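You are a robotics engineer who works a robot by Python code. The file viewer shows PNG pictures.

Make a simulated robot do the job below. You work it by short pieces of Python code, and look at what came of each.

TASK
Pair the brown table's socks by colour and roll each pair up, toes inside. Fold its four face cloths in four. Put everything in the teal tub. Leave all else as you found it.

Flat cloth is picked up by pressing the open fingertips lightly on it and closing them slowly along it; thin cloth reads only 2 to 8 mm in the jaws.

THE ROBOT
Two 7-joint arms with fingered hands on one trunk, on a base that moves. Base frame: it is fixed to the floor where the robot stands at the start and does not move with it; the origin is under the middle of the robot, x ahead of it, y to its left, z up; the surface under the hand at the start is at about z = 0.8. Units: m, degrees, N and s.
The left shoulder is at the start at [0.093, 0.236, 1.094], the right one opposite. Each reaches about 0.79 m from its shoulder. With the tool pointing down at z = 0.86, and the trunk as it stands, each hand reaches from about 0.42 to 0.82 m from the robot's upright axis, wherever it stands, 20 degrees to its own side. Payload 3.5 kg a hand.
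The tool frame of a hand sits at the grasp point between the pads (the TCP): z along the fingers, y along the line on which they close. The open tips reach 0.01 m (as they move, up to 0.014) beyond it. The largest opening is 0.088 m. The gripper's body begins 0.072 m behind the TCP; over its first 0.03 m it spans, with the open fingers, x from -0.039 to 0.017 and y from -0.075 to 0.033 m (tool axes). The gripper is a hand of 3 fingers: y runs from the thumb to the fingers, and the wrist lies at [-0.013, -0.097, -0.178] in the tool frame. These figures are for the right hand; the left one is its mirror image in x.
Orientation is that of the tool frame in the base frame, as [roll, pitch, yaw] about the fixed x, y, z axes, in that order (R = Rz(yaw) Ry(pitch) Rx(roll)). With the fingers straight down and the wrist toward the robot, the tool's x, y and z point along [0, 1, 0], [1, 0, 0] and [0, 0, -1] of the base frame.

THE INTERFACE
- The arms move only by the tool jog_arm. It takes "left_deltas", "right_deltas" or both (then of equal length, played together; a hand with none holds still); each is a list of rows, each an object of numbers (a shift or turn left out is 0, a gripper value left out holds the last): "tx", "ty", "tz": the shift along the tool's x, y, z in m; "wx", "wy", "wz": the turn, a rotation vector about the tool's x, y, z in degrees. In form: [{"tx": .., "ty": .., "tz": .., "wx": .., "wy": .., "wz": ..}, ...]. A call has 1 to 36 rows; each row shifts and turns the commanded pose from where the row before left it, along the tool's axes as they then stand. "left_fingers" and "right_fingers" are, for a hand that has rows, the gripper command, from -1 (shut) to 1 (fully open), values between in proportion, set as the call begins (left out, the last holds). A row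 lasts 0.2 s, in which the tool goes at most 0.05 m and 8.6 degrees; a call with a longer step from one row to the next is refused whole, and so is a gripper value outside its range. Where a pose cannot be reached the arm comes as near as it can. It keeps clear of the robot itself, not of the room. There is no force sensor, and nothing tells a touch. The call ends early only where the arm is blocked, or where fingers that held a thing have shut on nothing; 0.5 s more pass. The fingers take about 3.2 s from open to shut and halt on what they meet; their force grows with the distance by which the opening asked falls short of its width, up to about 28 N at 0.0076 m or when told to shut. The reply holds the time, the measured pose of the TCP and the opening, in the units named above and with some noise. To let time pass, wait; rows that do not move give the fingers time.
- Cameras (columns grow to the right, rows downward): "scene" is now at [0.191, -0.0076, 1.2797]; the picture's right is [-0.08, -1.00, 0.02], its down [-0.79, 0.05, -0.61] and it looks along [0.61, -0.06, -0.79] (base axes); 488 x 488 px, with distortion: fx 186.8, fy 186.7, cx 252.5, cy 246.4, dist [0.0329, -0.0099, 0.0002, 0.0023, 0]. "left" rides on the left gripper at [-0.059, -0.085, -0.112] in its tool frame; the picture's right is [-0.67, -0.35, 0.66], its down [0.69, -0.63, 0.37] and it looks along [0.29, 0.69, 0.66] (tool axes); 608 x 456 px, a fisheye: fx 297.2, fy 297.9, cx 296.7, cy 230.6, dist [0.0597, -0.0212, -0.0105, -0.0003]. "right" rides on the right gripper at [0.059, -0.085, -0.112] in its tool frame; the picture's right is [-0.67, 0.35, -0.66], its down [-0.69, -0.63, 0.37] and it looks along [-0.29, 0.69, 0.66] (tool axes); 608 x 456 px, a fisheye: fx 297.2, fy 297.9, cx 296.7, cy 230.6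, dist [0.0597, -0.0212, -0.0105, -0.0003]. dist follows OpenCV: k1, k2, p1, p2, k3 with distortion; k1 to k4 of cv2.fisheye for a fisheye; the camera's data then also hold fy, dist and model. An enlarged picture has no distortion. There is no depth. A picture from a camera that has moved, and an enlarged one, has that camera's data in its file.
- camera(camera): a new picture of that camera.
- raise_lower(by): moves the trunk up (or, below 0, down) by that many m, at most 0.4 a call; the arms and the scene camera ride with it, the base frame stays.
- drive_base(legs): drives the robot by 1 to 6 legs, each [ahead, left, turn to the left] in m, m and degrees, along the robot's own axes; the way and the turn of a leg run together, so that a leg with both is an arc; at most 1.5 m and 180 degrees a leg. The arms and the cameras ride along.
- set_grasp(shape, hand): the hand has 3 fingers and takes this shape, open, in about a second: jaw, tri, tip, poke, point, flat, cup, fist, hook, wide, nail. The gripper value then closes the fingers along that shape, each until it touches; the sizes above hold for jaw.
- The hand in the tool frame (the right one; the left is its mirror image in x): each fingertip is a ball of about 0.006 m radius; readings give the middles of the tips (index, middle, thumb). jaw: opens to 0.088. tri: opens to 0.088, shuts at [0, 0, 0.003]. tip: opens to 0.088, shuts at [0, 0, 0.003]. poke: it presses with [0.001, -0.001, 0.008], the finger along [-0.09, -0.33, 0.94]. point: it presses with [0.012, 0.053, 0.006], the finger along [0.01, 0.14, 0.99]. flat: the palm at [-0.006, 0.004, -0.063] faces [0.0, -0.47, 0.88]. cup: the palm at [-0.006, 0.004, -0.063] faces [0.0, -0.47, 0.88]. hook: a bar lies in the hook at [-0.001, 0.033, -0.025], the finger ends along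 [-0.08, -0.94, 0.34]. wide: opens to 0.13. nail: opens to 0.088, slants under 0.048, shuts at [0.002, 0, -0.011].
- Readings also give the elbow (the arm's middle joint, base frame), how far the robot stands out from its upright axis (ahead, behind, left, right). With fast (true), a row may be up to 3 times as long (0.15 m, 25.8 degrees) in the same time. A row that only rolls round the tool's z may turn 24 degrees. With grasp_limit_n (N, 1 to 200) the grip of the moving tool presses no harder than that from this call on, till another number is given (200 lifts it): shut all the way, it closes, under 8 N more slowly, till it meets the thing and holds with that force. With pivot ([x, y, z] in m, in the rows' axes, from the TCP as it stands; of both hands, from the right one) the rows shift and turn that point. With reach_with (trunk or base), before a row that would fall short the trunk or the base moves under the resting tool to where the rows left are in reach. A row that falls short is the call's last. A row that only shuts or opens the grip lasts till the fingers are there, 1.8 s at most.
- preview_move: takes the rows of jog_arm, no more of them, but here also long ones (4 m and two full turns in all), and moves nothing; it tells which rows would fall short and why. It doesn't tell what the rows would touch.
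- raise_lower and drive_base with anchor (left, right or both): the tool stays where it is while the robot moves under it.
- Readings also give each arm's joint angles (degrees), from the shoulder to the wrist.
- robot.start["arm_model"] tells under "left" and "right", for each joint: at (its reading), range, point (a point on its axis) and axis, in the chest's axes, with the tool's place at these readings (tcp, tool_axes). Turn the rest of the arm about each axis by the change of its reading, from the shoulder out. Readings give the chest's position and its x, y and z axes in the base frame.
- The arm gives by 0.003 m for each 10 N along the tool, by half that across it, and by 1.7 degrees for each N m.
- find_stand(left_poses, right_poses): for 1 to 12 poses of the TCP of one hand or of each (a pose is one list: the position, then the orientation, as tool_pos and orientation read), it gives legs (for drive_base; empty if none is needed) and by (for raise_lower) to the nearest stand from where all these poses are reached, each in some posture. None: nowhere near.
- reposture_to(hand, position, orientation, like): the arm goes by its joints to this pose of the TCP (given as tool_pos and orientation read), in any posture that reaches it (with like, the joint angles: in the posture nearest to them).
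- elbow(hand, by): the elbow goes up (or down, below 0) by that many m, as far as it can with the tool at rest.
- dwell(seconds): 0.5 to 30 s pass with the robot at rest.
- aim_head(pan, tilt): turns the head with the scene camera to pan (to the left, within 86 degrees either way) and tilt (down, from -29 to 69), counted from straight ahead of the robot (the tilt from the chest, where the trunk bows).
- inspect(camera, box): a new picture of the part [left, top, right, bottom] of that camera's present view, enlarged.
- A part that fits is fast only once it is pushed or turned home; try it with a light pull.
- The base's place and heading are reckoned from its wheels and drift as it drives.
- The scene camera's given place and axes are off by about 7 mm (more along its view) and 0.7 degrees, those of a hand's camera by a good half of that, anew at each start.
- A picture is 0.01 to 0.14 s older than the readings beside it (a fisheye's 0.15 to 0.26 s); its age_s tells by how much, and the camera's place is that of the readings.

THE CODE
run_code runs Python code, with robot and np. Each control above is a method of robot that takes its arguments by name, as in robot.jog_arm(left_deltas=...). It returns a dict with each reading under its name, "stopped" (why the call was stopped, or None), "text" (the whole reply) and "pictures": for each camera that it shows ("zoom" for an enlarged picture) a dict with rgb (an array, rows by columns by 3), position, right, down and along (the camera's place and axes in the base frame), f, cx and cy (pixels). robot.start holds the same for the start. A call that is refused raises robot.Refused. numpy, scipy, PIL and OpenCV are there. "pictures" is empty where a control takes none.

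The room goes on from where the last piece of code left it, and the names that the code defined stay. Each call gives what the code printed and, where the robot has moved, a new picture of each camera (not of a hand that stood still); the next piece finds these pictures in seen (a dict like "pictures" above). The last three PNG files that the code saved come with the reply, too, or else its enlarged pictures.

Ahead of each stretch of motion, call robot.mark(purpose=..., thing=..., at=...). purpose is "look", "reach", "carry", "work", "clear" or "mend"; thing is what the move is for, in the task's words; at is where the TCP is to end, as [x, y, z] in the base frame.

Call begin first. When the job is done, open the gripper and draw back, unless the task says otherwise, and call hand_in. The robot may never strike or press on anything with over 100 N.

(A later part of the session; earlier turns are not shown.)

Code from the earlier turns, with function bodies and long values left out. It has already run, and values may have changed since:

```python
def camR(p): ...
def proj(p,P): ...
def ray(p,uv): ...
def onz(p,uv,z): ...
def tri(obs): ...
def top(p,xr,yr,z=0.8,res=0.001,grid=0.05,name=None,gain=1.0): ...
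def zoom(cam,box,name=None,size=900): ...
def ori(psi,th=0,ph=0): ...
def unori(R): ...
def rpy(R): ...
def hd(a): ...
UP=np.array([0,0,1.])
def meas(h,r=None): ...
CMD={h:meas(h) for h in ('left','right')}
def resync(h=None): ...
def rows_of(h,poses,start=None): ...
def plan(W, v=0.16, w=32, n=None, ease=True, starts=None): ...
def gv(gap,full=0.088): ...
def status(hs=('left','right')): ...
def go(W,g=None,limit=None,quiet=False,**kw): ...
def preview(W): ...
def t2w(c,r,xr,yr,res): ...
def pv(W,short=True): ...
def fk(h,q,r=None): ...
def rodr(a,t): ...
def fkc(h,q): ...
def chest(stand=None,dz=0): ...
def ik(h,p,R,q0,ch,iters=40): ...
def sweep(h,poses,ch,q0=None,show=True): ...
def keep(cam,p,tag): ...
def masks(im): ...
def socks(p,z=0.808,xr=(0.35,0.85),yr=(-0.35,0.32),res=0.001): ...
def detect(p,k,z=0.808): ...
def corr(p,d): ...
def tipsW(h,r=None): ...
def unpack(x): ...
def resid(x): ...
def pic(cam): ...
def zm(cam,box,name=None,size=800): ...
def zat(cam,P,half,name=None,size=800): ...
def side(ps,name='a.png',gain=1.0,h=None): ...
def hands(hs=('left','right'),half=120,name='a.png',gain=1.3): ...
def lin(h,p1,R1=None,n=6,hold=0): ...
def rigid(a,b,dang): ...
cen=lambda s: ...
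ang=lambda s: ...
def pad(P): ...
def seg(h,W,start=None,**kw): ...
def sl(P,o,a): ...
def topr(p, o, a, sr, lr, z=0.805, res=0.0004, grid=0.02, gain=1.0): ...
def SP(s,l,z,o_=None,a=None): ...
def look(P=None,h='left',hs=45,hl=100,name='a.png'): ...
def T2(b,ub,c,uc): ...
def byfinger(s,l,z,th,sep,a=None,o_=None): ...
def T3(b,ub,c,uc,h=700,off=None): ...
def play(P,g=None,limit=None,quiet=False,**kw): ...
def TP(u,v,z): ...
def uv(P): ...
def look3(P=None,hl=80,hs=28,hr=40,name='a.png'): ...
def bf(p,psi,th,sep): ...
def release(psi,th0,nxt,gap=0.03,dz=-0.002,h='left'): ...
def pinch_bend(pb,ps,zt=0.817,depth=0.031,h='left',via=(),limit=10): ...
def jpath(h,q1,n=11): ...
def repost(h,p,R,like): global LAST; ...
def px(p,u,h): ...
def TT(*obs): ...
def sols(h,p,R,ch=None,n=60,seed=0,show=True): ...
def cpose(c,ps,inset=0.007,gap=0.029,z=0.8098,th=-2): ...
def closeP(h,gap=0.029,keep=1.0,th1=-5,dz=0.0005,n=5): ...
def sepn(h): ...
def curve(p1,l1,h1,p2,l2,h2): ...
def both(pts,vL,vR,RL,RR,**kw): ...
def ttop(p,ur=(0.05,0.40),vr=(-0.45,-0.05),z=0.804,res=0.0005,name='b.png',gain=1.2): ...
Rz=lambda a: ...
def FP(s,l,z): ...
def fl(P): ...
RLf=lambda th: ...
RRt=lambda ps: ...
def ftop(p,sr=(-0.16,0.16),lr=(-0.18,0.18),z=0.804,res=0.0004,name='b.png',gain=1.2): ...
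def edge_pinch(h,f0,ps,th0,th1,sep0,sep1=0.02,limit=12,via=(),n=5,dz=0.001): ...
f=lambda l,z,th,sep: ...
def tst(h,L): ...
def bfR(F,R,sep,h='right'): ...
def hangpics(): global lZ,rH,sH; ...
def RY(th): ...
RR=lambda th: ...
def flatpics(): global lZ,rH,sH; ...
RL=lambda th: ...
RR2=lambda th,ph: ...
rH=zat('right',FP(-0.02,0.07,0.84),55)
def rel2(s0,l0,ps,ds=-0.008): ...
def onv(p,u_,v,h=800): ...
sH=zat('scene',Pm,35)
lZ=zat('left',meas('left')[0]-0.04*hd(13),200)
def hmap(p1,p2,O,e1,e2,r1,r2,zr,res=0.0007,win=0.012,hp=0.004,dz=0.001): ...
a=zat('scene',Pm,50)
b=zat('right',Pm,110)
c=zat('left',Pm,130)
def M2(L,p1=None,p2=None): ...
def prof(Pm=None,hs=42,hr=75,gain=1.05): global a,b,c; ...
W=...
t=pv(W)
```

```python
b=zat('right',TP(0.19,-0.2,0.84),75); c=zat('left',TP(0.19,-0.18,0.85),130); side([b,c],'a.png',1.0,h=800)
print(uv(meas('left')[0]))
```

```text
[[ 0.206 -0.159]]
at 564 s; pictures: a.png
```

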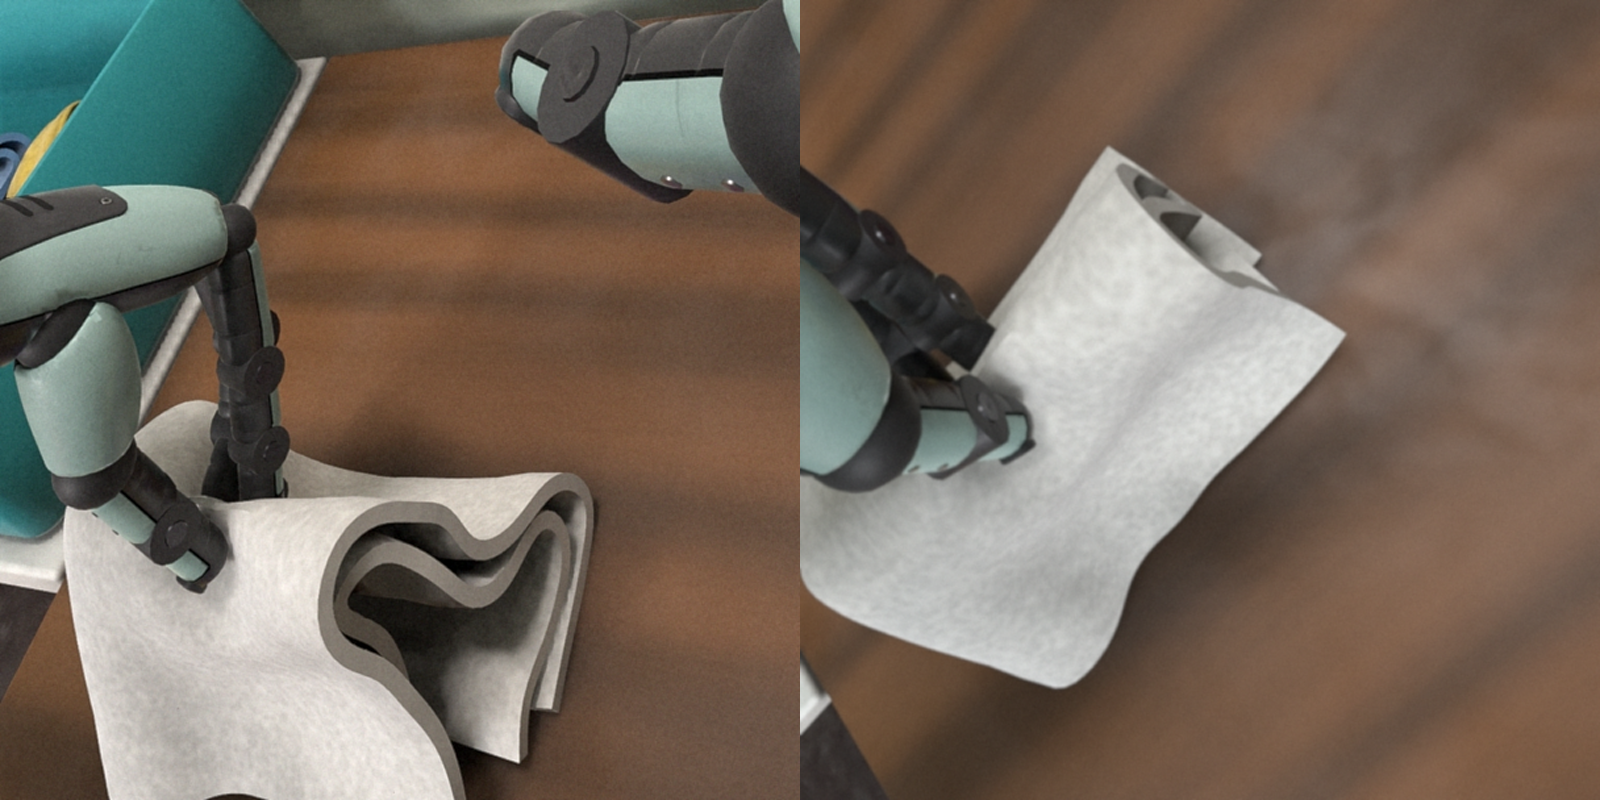

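```python
M2([('c1',(489,538),(546,333)),('tl',(125,598),(262,686))],a,c)
M2([('loop',(487,349),(575,475)),('c4',(502,491),(558,710)),('apex',(462,317),(390,505))],a,b)
for nm,u_,v in [('dip',(482,550),-0.217),('c3',(523,762),-0.217),('idip',(482,600),-0.214),('iloop',(552,513),-0.216),('sh',(445,510),-0.215)]: print(nm,onv(b,u_,v))
print('c2',[onv(a,(425,570),v) for v in (-0.19,-0.195,-0.2)], uv(onz(a,px(a,[(425,570)],800),0.802)))
```

```text
c1 [[ 0.16  -0.216]] 0.828 0.0004
tl [[ 0.149 -0.094]] 0.824 0.0009
loop [[ 0.245 -0.218]] 0.815 0.0027
c4 [[ 0.192 -0.221]] 0.802 0.0024
apex [[ 0.207 -0.212]] 0.888 0.002
dip ([0.21, -0.217], np.float64(0.848))
c3 ([0.177, -0.217], np.float64(0.803))
idip ([0.202, -0.214], np.float64(0.838))
iloop ([0.231, -0.216], np.float64(0.817))
sh ([0.213, -0.215], np.float64(0.867))
c2 [([0.179, -0.19], np.float64(0.776)), ([0.142, -0.195], np.float64(0.843)), ([0.105, -0.2], np.float64(0.91))] [[ 0.164 -0.192]]
at 564 s; pictures: none, as the robot has not moved
```

```python
W={'left':[(TP(0.224,-0.16,0.882),ori(6,6)),(TP(0.237,-0.16,0.865),ori(6,-6)),(TP(0.243,-0.16,0.845),ori(6,-12))]}
t=pv(W); print(t[:200])
if t.startswith('every'):
    go(W,v=0.045,w=20); print(sepn('left'))
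    prof(TP(0.225,-0.18,0.83),hs=36,hr=60)
```

```text
every row is in reach
left pos [0.5973 0.1563 0.8443] ypr [  6.1 -12.1   0.2] err mm [-1.5  0.5 -0.7] deg 0.2 gap 0.0 tips [[-0.0055, 0.0048, 0.0039], [0.0098, 0.004, 0.0037], [-0.0003, -0.0129, 0.0041]] elb [0.347, 0.387, 1.123] q [77, 42, -94, 105, 39, -76, 122]
t 566.2 stopped None
wall 9 s
(array([18.4, 19.7]), 0.0)
at 566 s; pictures: scene, left, a.png
```

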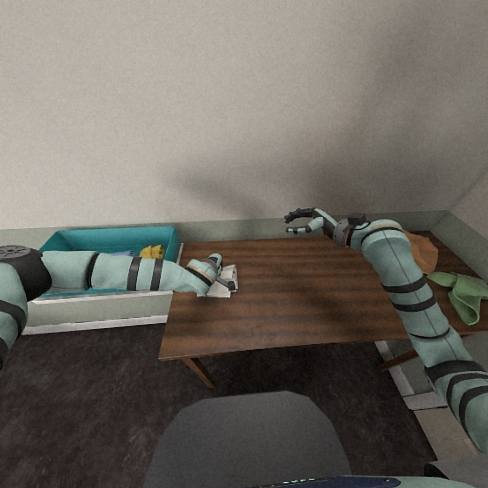

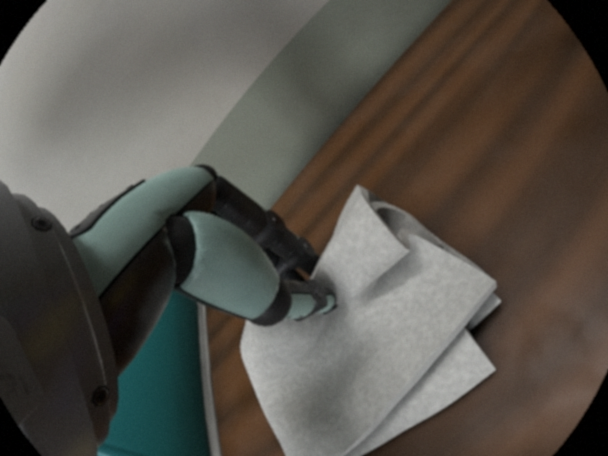

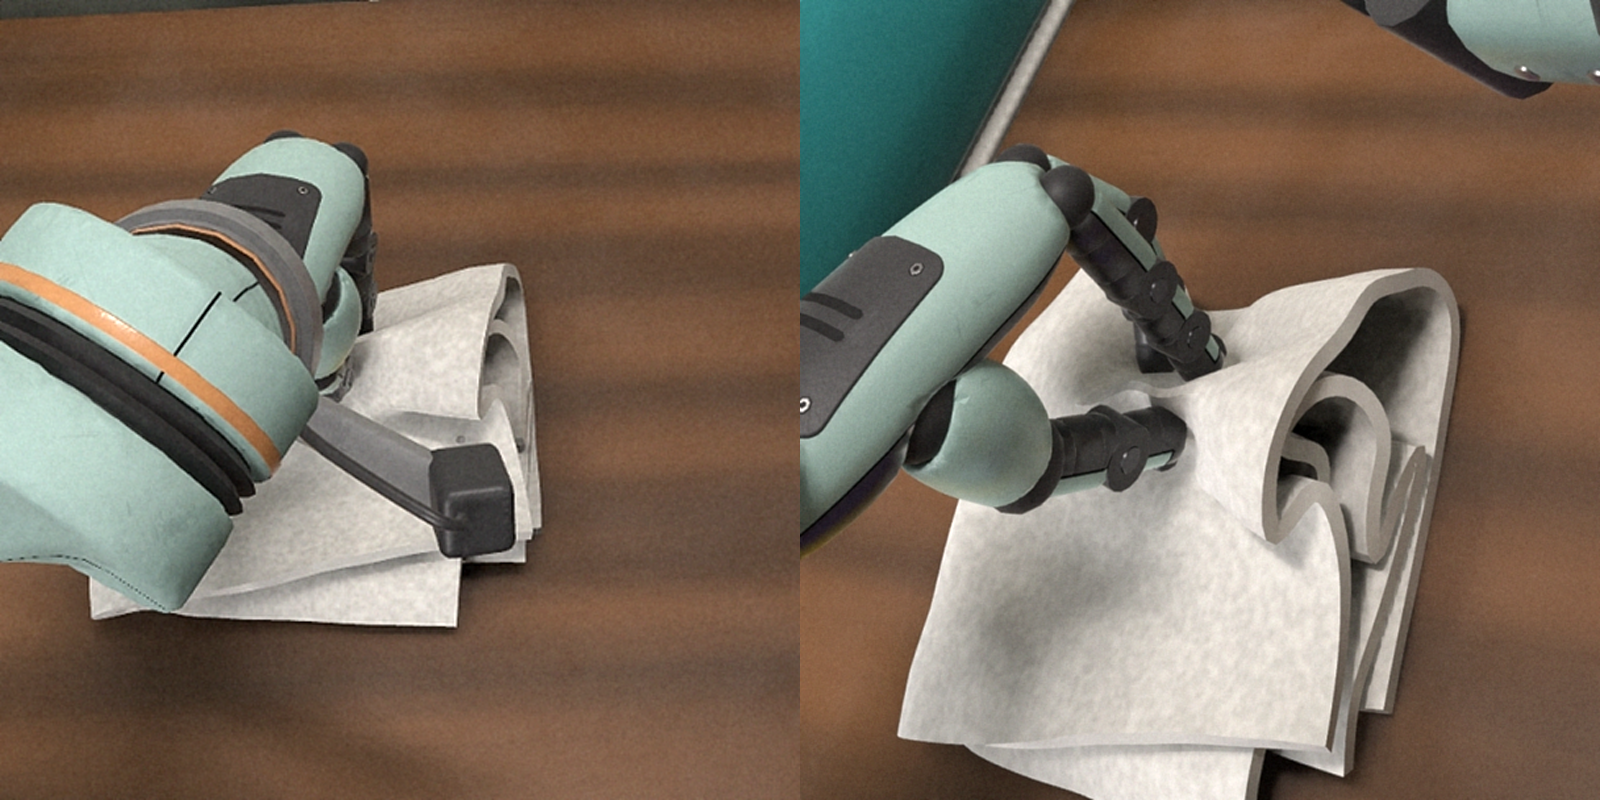

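```python
robot.mark(purpose='mend',thing='white face cloth',at=TP(0.245,-0.18,1.14).tolist())
W={'left':[(TP(0.238,-0.16,0.90),ori(6,0)),(TP(0.236,-0.17,1.0),ori(6,10)),(TP(0.245,-0.18,1.13),ori(5,12))]}
t=pv(W); print(t[:200])
if t.startswith('every'):
    go(W,v=[0.1,0.14,0.14],w=25); print(sepn('left'))
    prof(TP(0.225,-0.22,1.07),hs=36,hr=85)
```

```text
every row is in reach
left pos [0.6032 0.1355 1.13  ] ypr [ 4.7 12.   0. ] err mm [-2.  -1.2  0. ] deg 0.3 gap 0.0 tips [[-0.0057, 0.004, 0.0047], [0.0096, 0.0032, 0.0044], [-0.0012, -0.0139, 0.0042]] elb [0.347, 0.356, 1.315] q [113, 48, -83, 90, 118, -92, 88]
t 569.2 stopped None
wall 10 s
(array([18.5, 20.2]), 0.0)
at 570 s; pictures: scene, left, a.png
```

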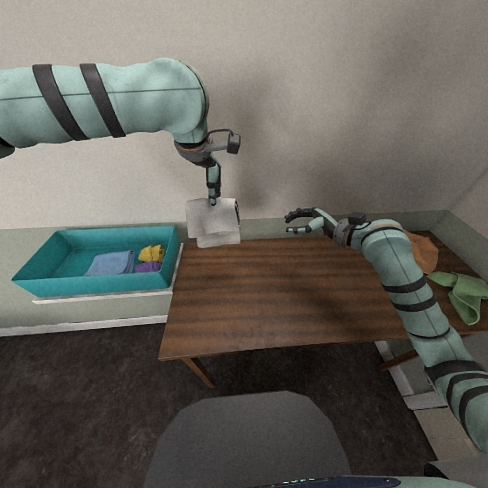

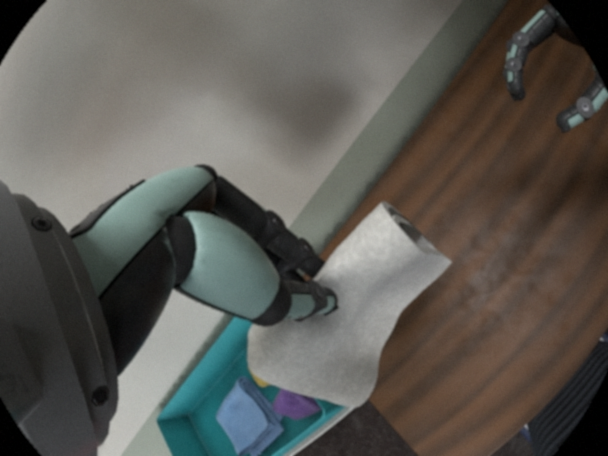

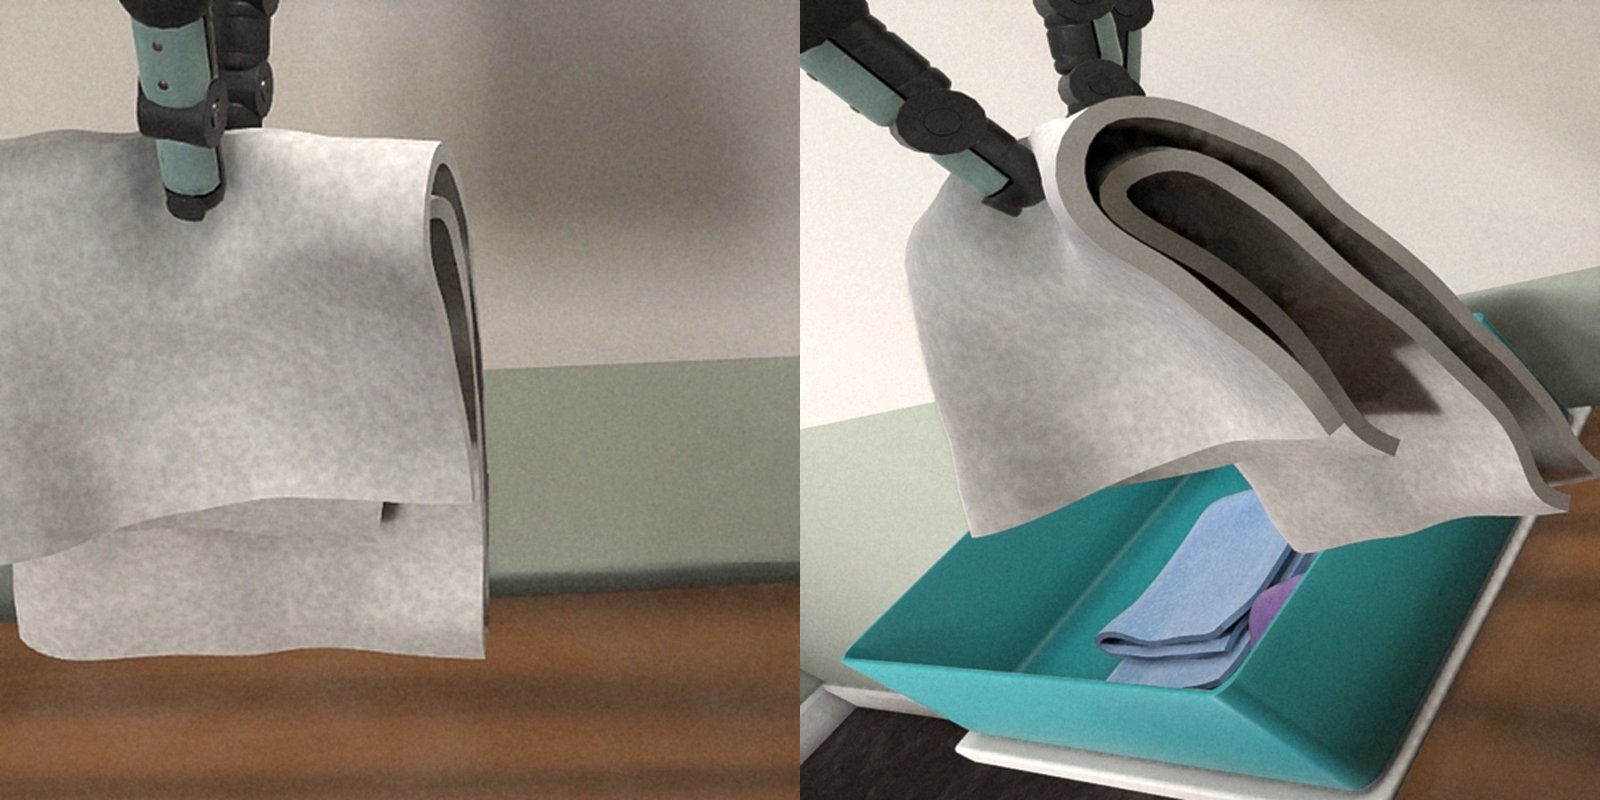

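```python
M2([('c1',(476,501),(535,430)),('c2',(386,521),(596,448)),('c3',(485,658),(768,505))])
C1=curve(b,[(500,385),(450,335),(400,292)],800,a,[(430,240),(443,320),(455,385),(476,501)],800); print(uv(C1[:,:3]),C1[:,2:].round(4))
```

```text
c1 [[ 0.208 -0.235]] 1.056 0.0009
c2 [[ 0.227 -0.213]] 1.03 0.0022
c3 [[ 0.233 -0.235]] 0.981 0.0036
[[ 0.211 -0.234]
 [ 0.213 -0.232]
 [ 0.213 -0.231]] [[1.0691 0.0001]
 [1.0844 0.    ]
 [1.0979 0.    ]]
at 570 s; pictures: none, as the robot has not moved
```

```python
Rr=ori(2,4,78); G=TP(0.2075,-0.2255,1.073)
robot.mark(purpose='reach',thing='white face cloth',at=G.tolist())
W={'right':[(G-0.05*Rr[:,2],Rr),(G,Rr)]}
t=pv(W); print(t[:200])
if t.startswith('every'):
    go(W,v=[0.1,0.05],w=25,g={'right':gv(0.018)})
    T=tipsW('right'); print(uv(T),T[:,2].round(4))
    a=zat('scene',G,25); b=zat('right',G,90); c=zat('left',G,60); side([a,b],'a.png',1.05,h=800); side([c],'b.png',1.0,h=600)
```

```text
every row is in reach
right pos [0.579  0.0838 1.0726] ypr [ 2.2  4.  77.8] err mm [ 0.1 -0.2 -0.4] deg 0.3 gap 0.0186 tips [[0.0052, 0.0149, 0.0036], [-0.0092, 0.015, 0.0032], [-0.0005, -0.0151, 0.0023]] elb [0.357, -0.267, 0.916] q [30, 14, -18, 123, 48, -69, 106]
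t 572.3 stopped None
wall 8 s
[[ 0.223 -0.224]
 [ 0.222 -0.227]
 [ 0.193 -0.221]] [1.0759 1.0619 1.0727]
at 573 s; pictures: scene, right, a.png, b.png
```

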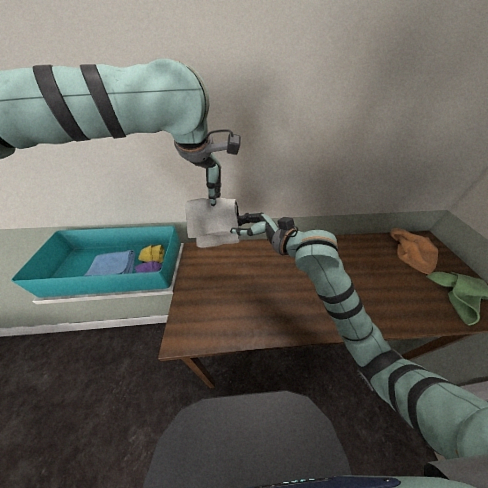

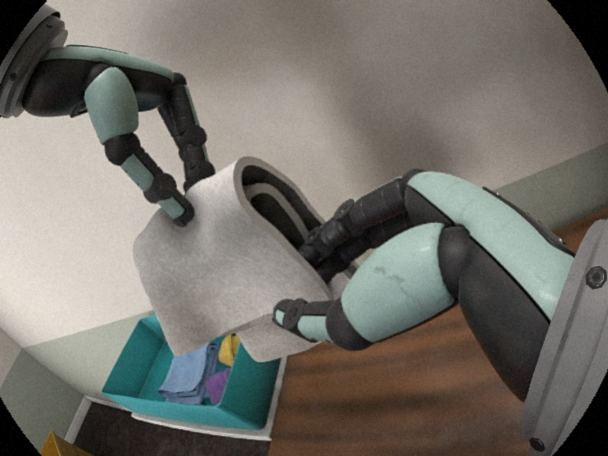

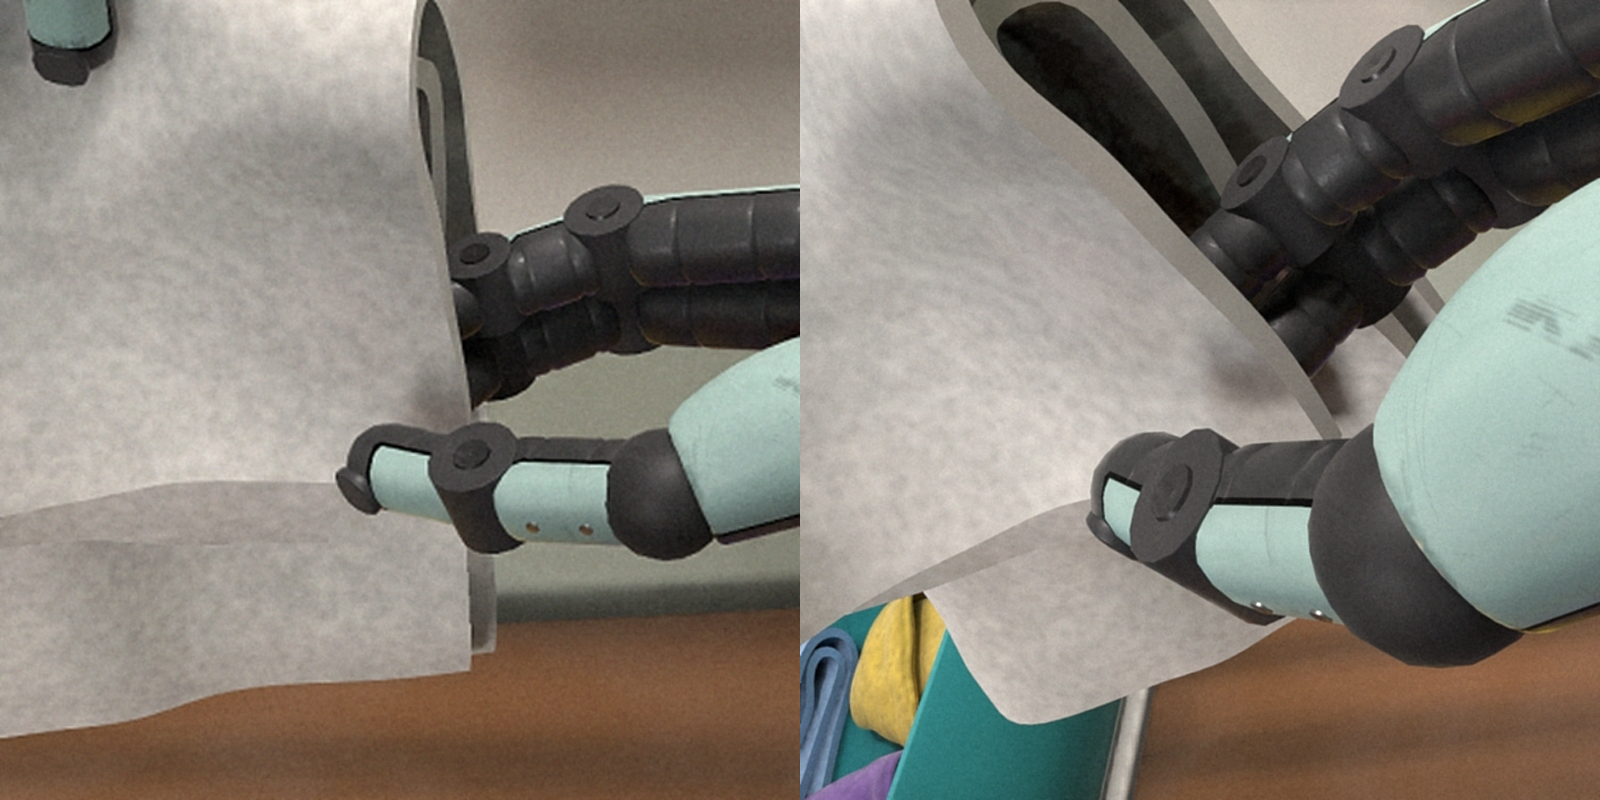

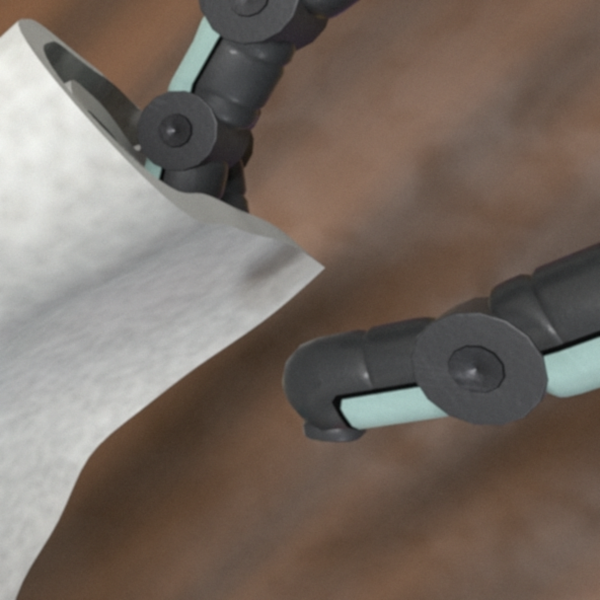

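```python
p0,Ra=CMD['right']
play({'right':lin('right',p0+0.003*Ra[:,2],n=3,hold=2)},g={'right':-1},limit=12); print(sepn('right'))
a=zat('scene',G,25); b=zat('right',G,90); c=zat('left',G,60); side([a,b],'a.png',1.05,h=800); side([c],'b.png',1.0,h=600)
```

```text
right pos [0.5784 0.0864 1.0726] ypr [ 2.2  4.  77.8] err mm [-0.4 -0.5  0.2] deg 0.3 gap 0.0 tips [[0.0055, 0.003, 0.0044], [-0.0098, 0.0013, 0.0045], [0.0004, -0.0092, 0.004]] elb [0.357, -0.265, 0.916] q [30, 14, -18, 123, 48, -69, 106]
t 574.5 stopped None
wall 6 s
(array([13.2, 14.6]), 0.0)
at 575 s; pictures: scene, right, a.png, b.png
```

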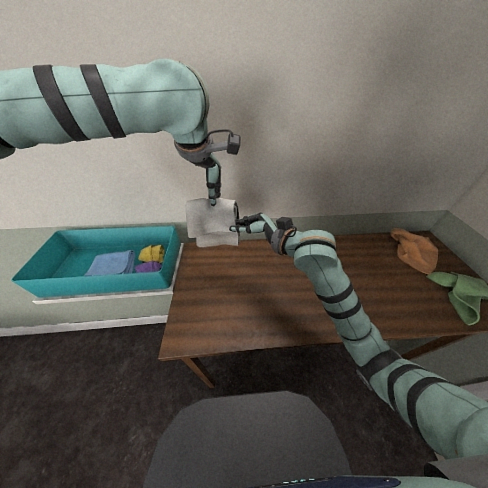

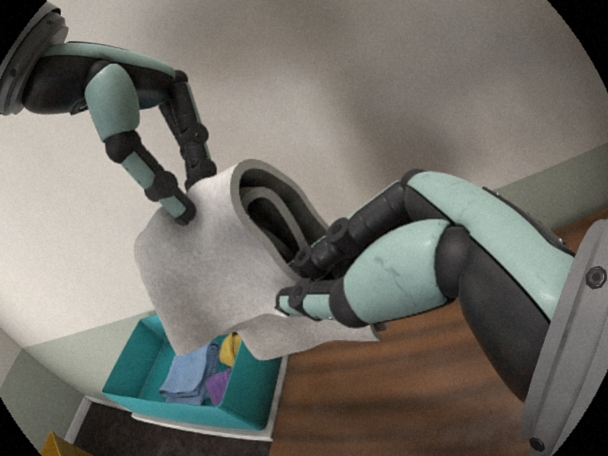

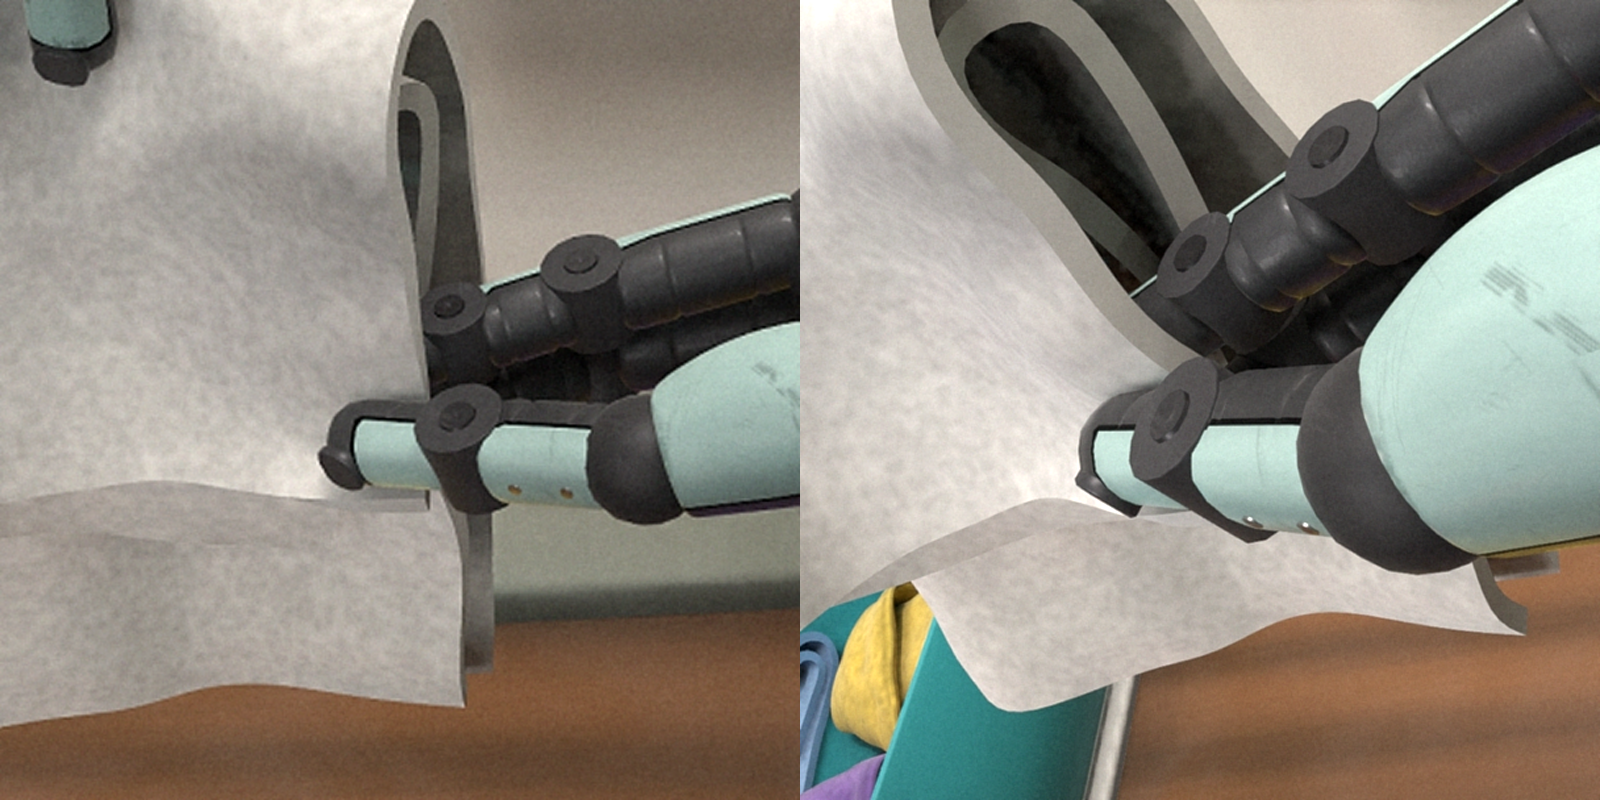

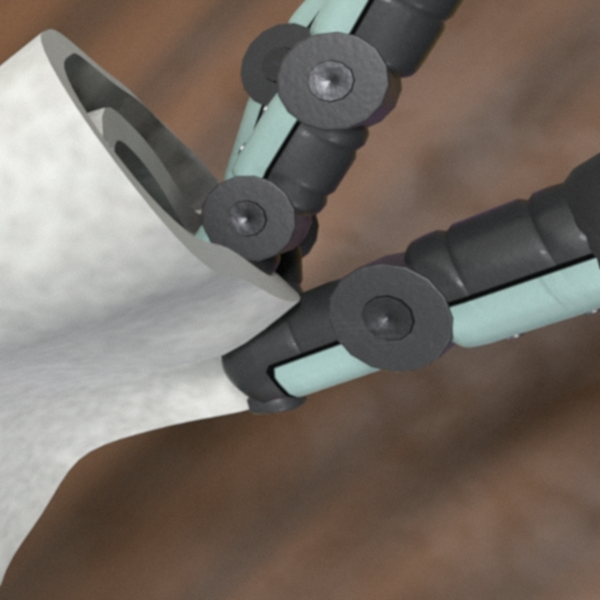

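```python
pl,Rl=CMD['left']; pr,Rr=CMD['right']
up=lambda k:UP*0.008*k
PL=[(pl+up(k),Rl) for k in range(1,6)]; PR=[(pr+up(k),Rr) for k in range(1,6)]
WL=[(TP(0.245,-0.16,1.205),ori(7,10,-4)),(TP(0.235,-0.09,1.19),ori(15,5,-28)),(TP(0.215,-0.05,1.06),ori(28,0,-68))]
WR=[(TP(0.215,-0.245,1.135),ori(4,3,72)),(TP(0.24,-0.27,1.165),ori(18,-4,40)),(TP(0.26,-0.27,1.18),ori(36,-10,8))]
Q=plan({'left':WL,'right':WR},starts={'left':PL[-1],'right':PR[-1]},v=0.14,w=30)
P={'left':PL+Q['left'],'right':PR+Q['right']}
print(len(P['left']),pv(P)[:300]); s=sweep('left',P['left'][4::3],chest()); s=sweep('right',P['right'][4::3],chest())
```

```text
21 every row is in reach
l [0.605 0.137 1.17 ] [ 5. 12.  0.] err 0.000 [112, 46, -75, 85, 122, -102, 88] elb [0.35 0.35 1.31] wr [0.55 0.14 1.36]
l [0.597 0.169 1.204] [ 8.  9. -8.] err 0.000 [110, 55, -69, 89, 122, -100, 90] elb [0.33 0.39 1.31] wr [0.52 0.2  1.39]
l [0.584 0.204 1.198] [ 12.   6. -20.] err 0.000 [101, 66, -63, 99, 117, -89, 93] elb [0.29 0.44 1.29] wr [0.49 0.26 1.37]
l [0.572 0.228 1.184] [ 16.   4. -33.] err 0.000 [90, 76, -57, 109, 110, -73, 95] elb [0.24 0.48 1.26] wr [0.46 0.31 1.33]
l [0.56  0.245 1.141] [ 21.   1. -49.] err 0.000 [71, 85, -52, 120, 91, -46, 100] elb [0.18 0.5  1.22] wr [0.42 0.34 1.25]
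l [0.549 0.256 1.073] [ 27.   0. -65.] err 0.000 [33, 76, -28, 124, 59, -32, 113] elb [0.14 0.51 1.12] wr [0.39 0.36 1.14]
r [0.579 0.087 1.112] [ 2.  4. 78.] err 0.000 [35, 11, -14, 123, 51, -78, 109] elb [ 0.38 -0.24  0.93] wr [ 0.49 -0.09  1.14]
r [0.597 0.061 1.143] [ 6.  1. 67.] err 0.000 [46, 20, -10, 120, 68, -90, 109] elb [ 0.43 -0.27  0.98] wr [ 0.52 -0.12  1.2 ]
r [0.612 0.05  1.158] [13. -2. 51.] err 0.000 [58, 33, -16, 113, 82, -93, 104] elb [ 0.48 -0.3   1.05] wr [ 0.55 -0.11  1.26]
r [0.624 0.048 1.168] [20. -5. 36.] err 0.000 [70, 42, -26, 107, 90, -93, 95] elb [ 0.5  -0.32  1.12] wr [ 0.56 -0.1   1.29]
r [0.633 0.049 1.175] [27. -8. 23.] err 0.000 [78, 45, -35, 103, 93, -93, 85] elb [ 0.51 -0.32  1.16] wr [ 0.56 -0.08  1.32]
r [0.639 0.052 1.18 ] [ 35. -10.  10.] err 0.000 [86, 47, -43, 100, 94, -93, 76] elb [ 0.51 -0.31  1.2 ] wr [ 0.56 -0.06  1.33]
at 575 s; pictures: scene
```

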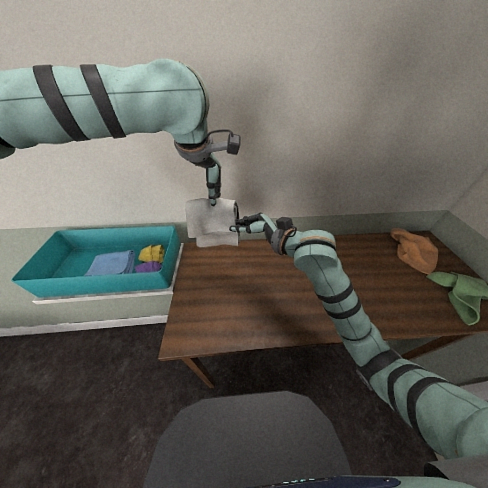

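```python
WL[-1]=(TP(0.215,-0.05,1.06),ori(22,0,-66))
Q=plan({'left':WL,'right':WR},starts={'left':PL[-1],'right':PR[-1]},v=0.14,w=30)
P={'left':PL+Q['left'],'right':PR+Q['right']}
robot.mark(purpose='mend',thing='white face cloth',at=WR[-1][0].tolist())
play(P,g={'left':gv(0.04)},limit=12); print(sepn('right'))
def hangpics():
    global sH,rH,lZ
    Pm=meas('right')[0]-UP*0.19
    sH=zat('scene',Pm+UP*0.03,55); rH=zat('right',Pm+UP*0.05,130); lZ=zat('left',Pm,170)
    side([sH,rH],'a.png',1.05,h=800); side([lZ],'b.png',1.1,h=800)
hangpics()
```

```text
left pos [0.5446 0.2567 1.0596] ypr [ 22.1   0.  -66. ] err mm [-2.1  0.1 -0.4] deg 0.1 gap 0.0402 tips [[-0.0051, 0.0263, 0.0032], [0.0085, 0.0264, 0.0028], [0.0001, -0.0261, 0.0036]] elb [0.145, 0.514, 1.183] q [49, 87, -53, 123, 45, -12, 123]
right pos [0.6392 0.0517 1.1802] ypr [ 35.8 -10.1   7.8] err mm [-0.9 -0.7  0.2] deg 0.3 gap 0.0 tips [[0.0063, 0.0029, 0.0041], [-0.0103, -0.0014, 0.0044], [0.0002, -0.0084, 0.004]] elb [0.512, -0.264, 1.146] q [78, 34, -26, 100, 92, -114, 77]
t 580.0 stopped None
wall 18 s
(array([12.8, 12.6]), 0.0)
at 581 s; pictures: scene, right, left, a.png, b.png
```

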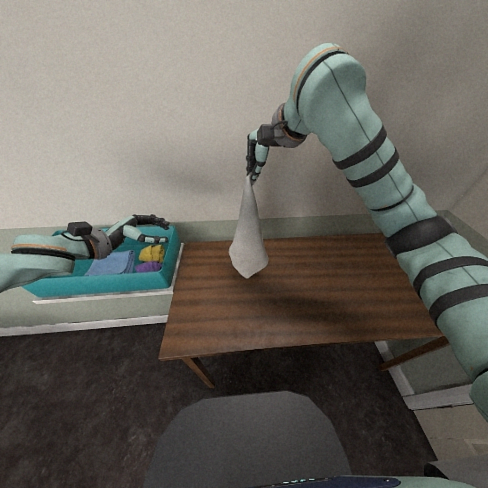

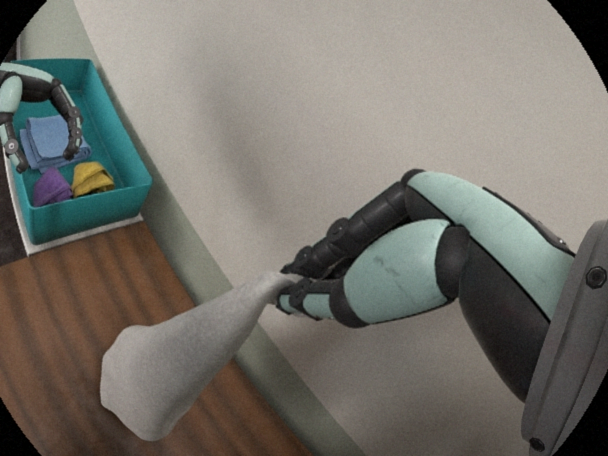

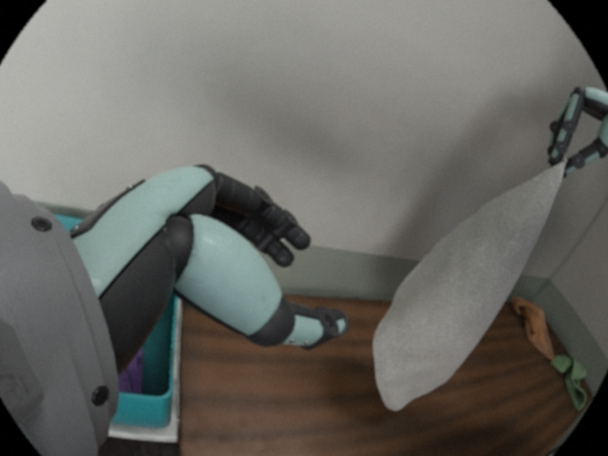

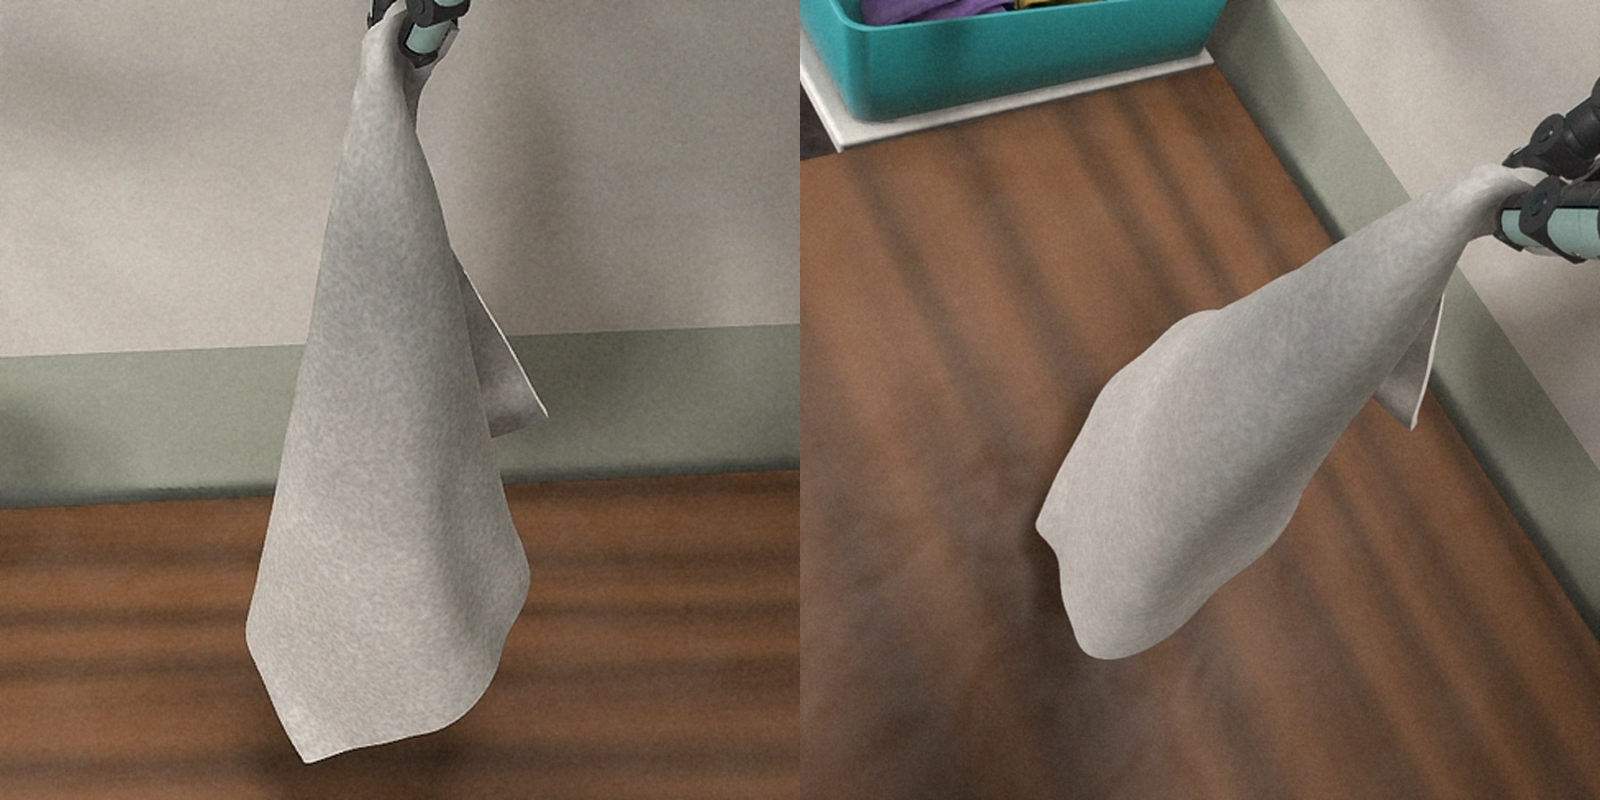

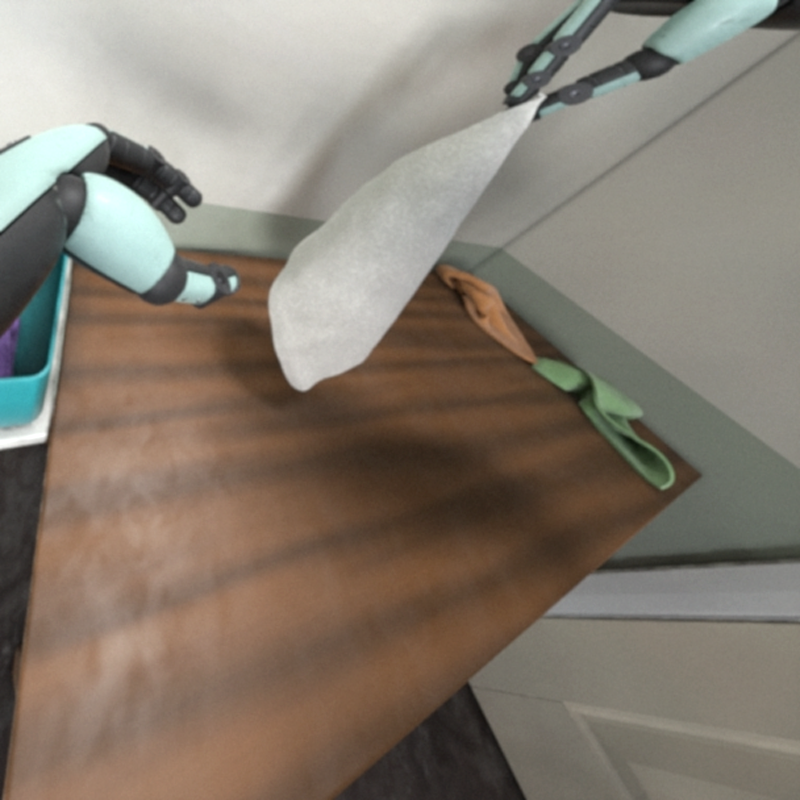

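```python
hangpics(); print(sepn('right'))
```

```text
(array([12.8, 12.6]), 0.0)
at 585 s; pictures: a.png, b.png
```

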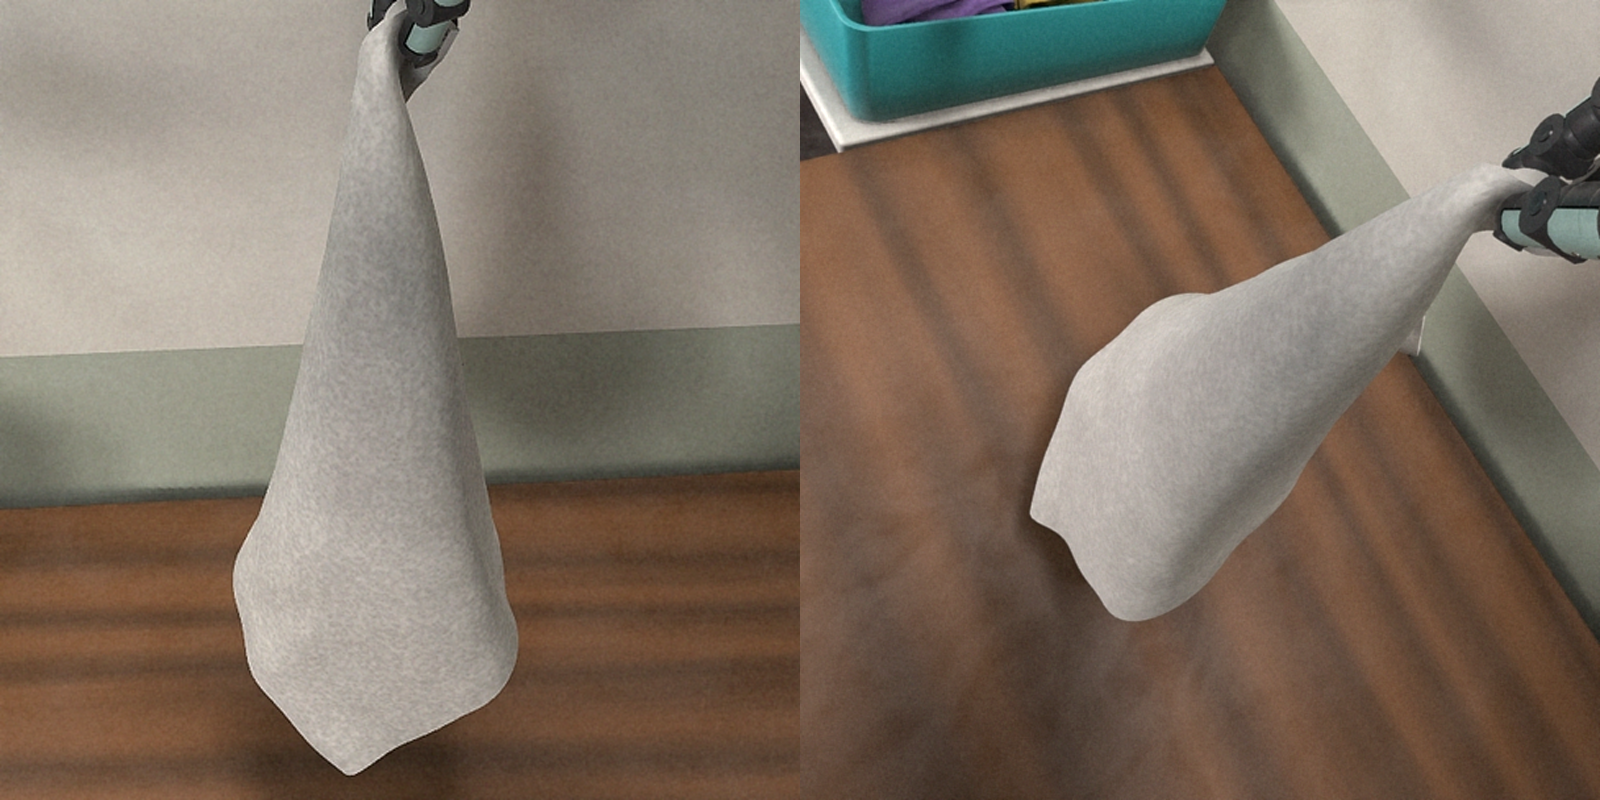

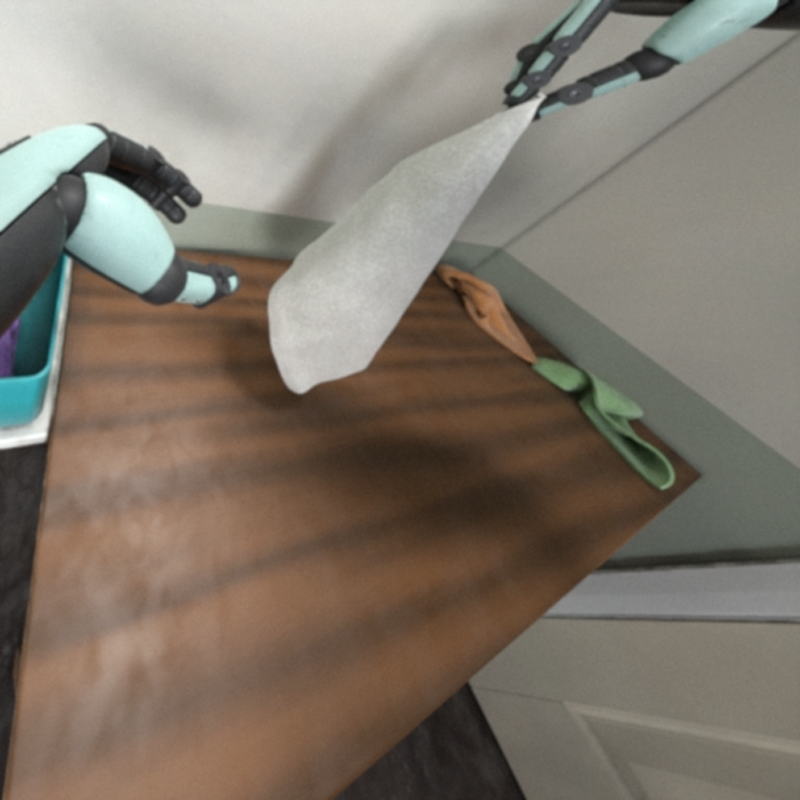

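```python
def onsph(p,u_,C,r,h=800):
    d=ray(p,px(p,[u_],h))[0]; o=np.asarray(p['position']); d=d/np.linalg.norm(d); bq=d@(o-C); t=-bq+np.sqrt(bq*bq-(o-C)@(o-C)+r*r); return o+t*d
C=meas('right')[0]
for r in (0.225,0.235): X=onsph(rH,(620,353),C,r); print(uv(X),X[2].round(3))
M2([('bottom',(351,774),(232,515))],sH,rH)
z1=zat('right',X,45); side([z1],'b.png',1.1,h=700)
for ps in (90,105,120,135):
    L=[(TP(0.22,-0.27,1.18),ori(ps,-10,8))]; print(ps,pv({'right':L})[:150]); sweep('right',[(TP(0.24,-0.27,1.18),ori((36+ps)/2,-10,8))]+L,chest())
```

```text
[[ 0.337 -0.305]] 0.972
[[ 0.343 -0.306]] 0.963
bottom [[ 0.192 -0.246]] 0.861 0.0038
90 every row is in reach
r [0.621 0.048 1.18 ] [ 63. -10.   8.] err 0.000 [78, 39, -27, 93, 109, -100, 43] elb [ 0.51 -0.29  1.15] wr [ 0.6  -0.08  1.33]
r [0.601 0.043 1.18 ] [ 90. -10.   8.] err 0.000 [80, 35, -24, 82, 130, -109, 19] elb [ 0.51 -0.27  1.16] wr [ 0.64 -0.08  1.33]
105 every row is in reach
r [0.621 0.048 1.18 ] [ 70. -10.   8.] err 0.000 [78, 37, -25, 89, 114, -102, 35] elb [ 0.51 -0.28  1.15] wr [ 0.61 -0.08  1.33]
r [0.601 0.043 1.18 ] [105. -10.   8.] err 0.000 [83, 31, -24, 71, 143, -121, 9] elb [ 0.51 -0.24  1.17] wr [ 0.67 -0.07  1.33]
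120 every row is in reach
r [0.621 0.048 1.18 ] [ 78. -10.   8.] err 0.000 [79, 35, -23, 84, 120, -105, 27] elb [ 0.51 -0.27  1.15] wr [ 0.63 -0.08  1.33]
r [0.601 0.043 1.18 ] [120. -10.   8.] err 0.000 [89, 28, -28, 57, 158, -134, 1] elb [ 0.51 -0.21  1.19] wr [ 0.7  -0.05  1.33]
135 right hand would fall short: row 1 (row 1: joint 5 at its end (1 is at the shoulder); short by 0.004 m and 8.0 degrees; another posture of the arm rea
r [0.621 0.048 1.18 ] [ 85. -10.   8.] err 0.000 [80, 33, -22, 79, 126, -109, 20] elb [ 0.51 -0.26  1.15] wr [ 0.65 -0.08  1.33]
r [0.601 0.043 1.18 ] [135. -10.   8.] err 0.075 [98, 25, -37, 41, 164, -153, -2] elb [ 0.51 -0.18  1.23] wr [ 0.72 -0.02  1.34]
at 587 s; pictures: scene, b.png
```

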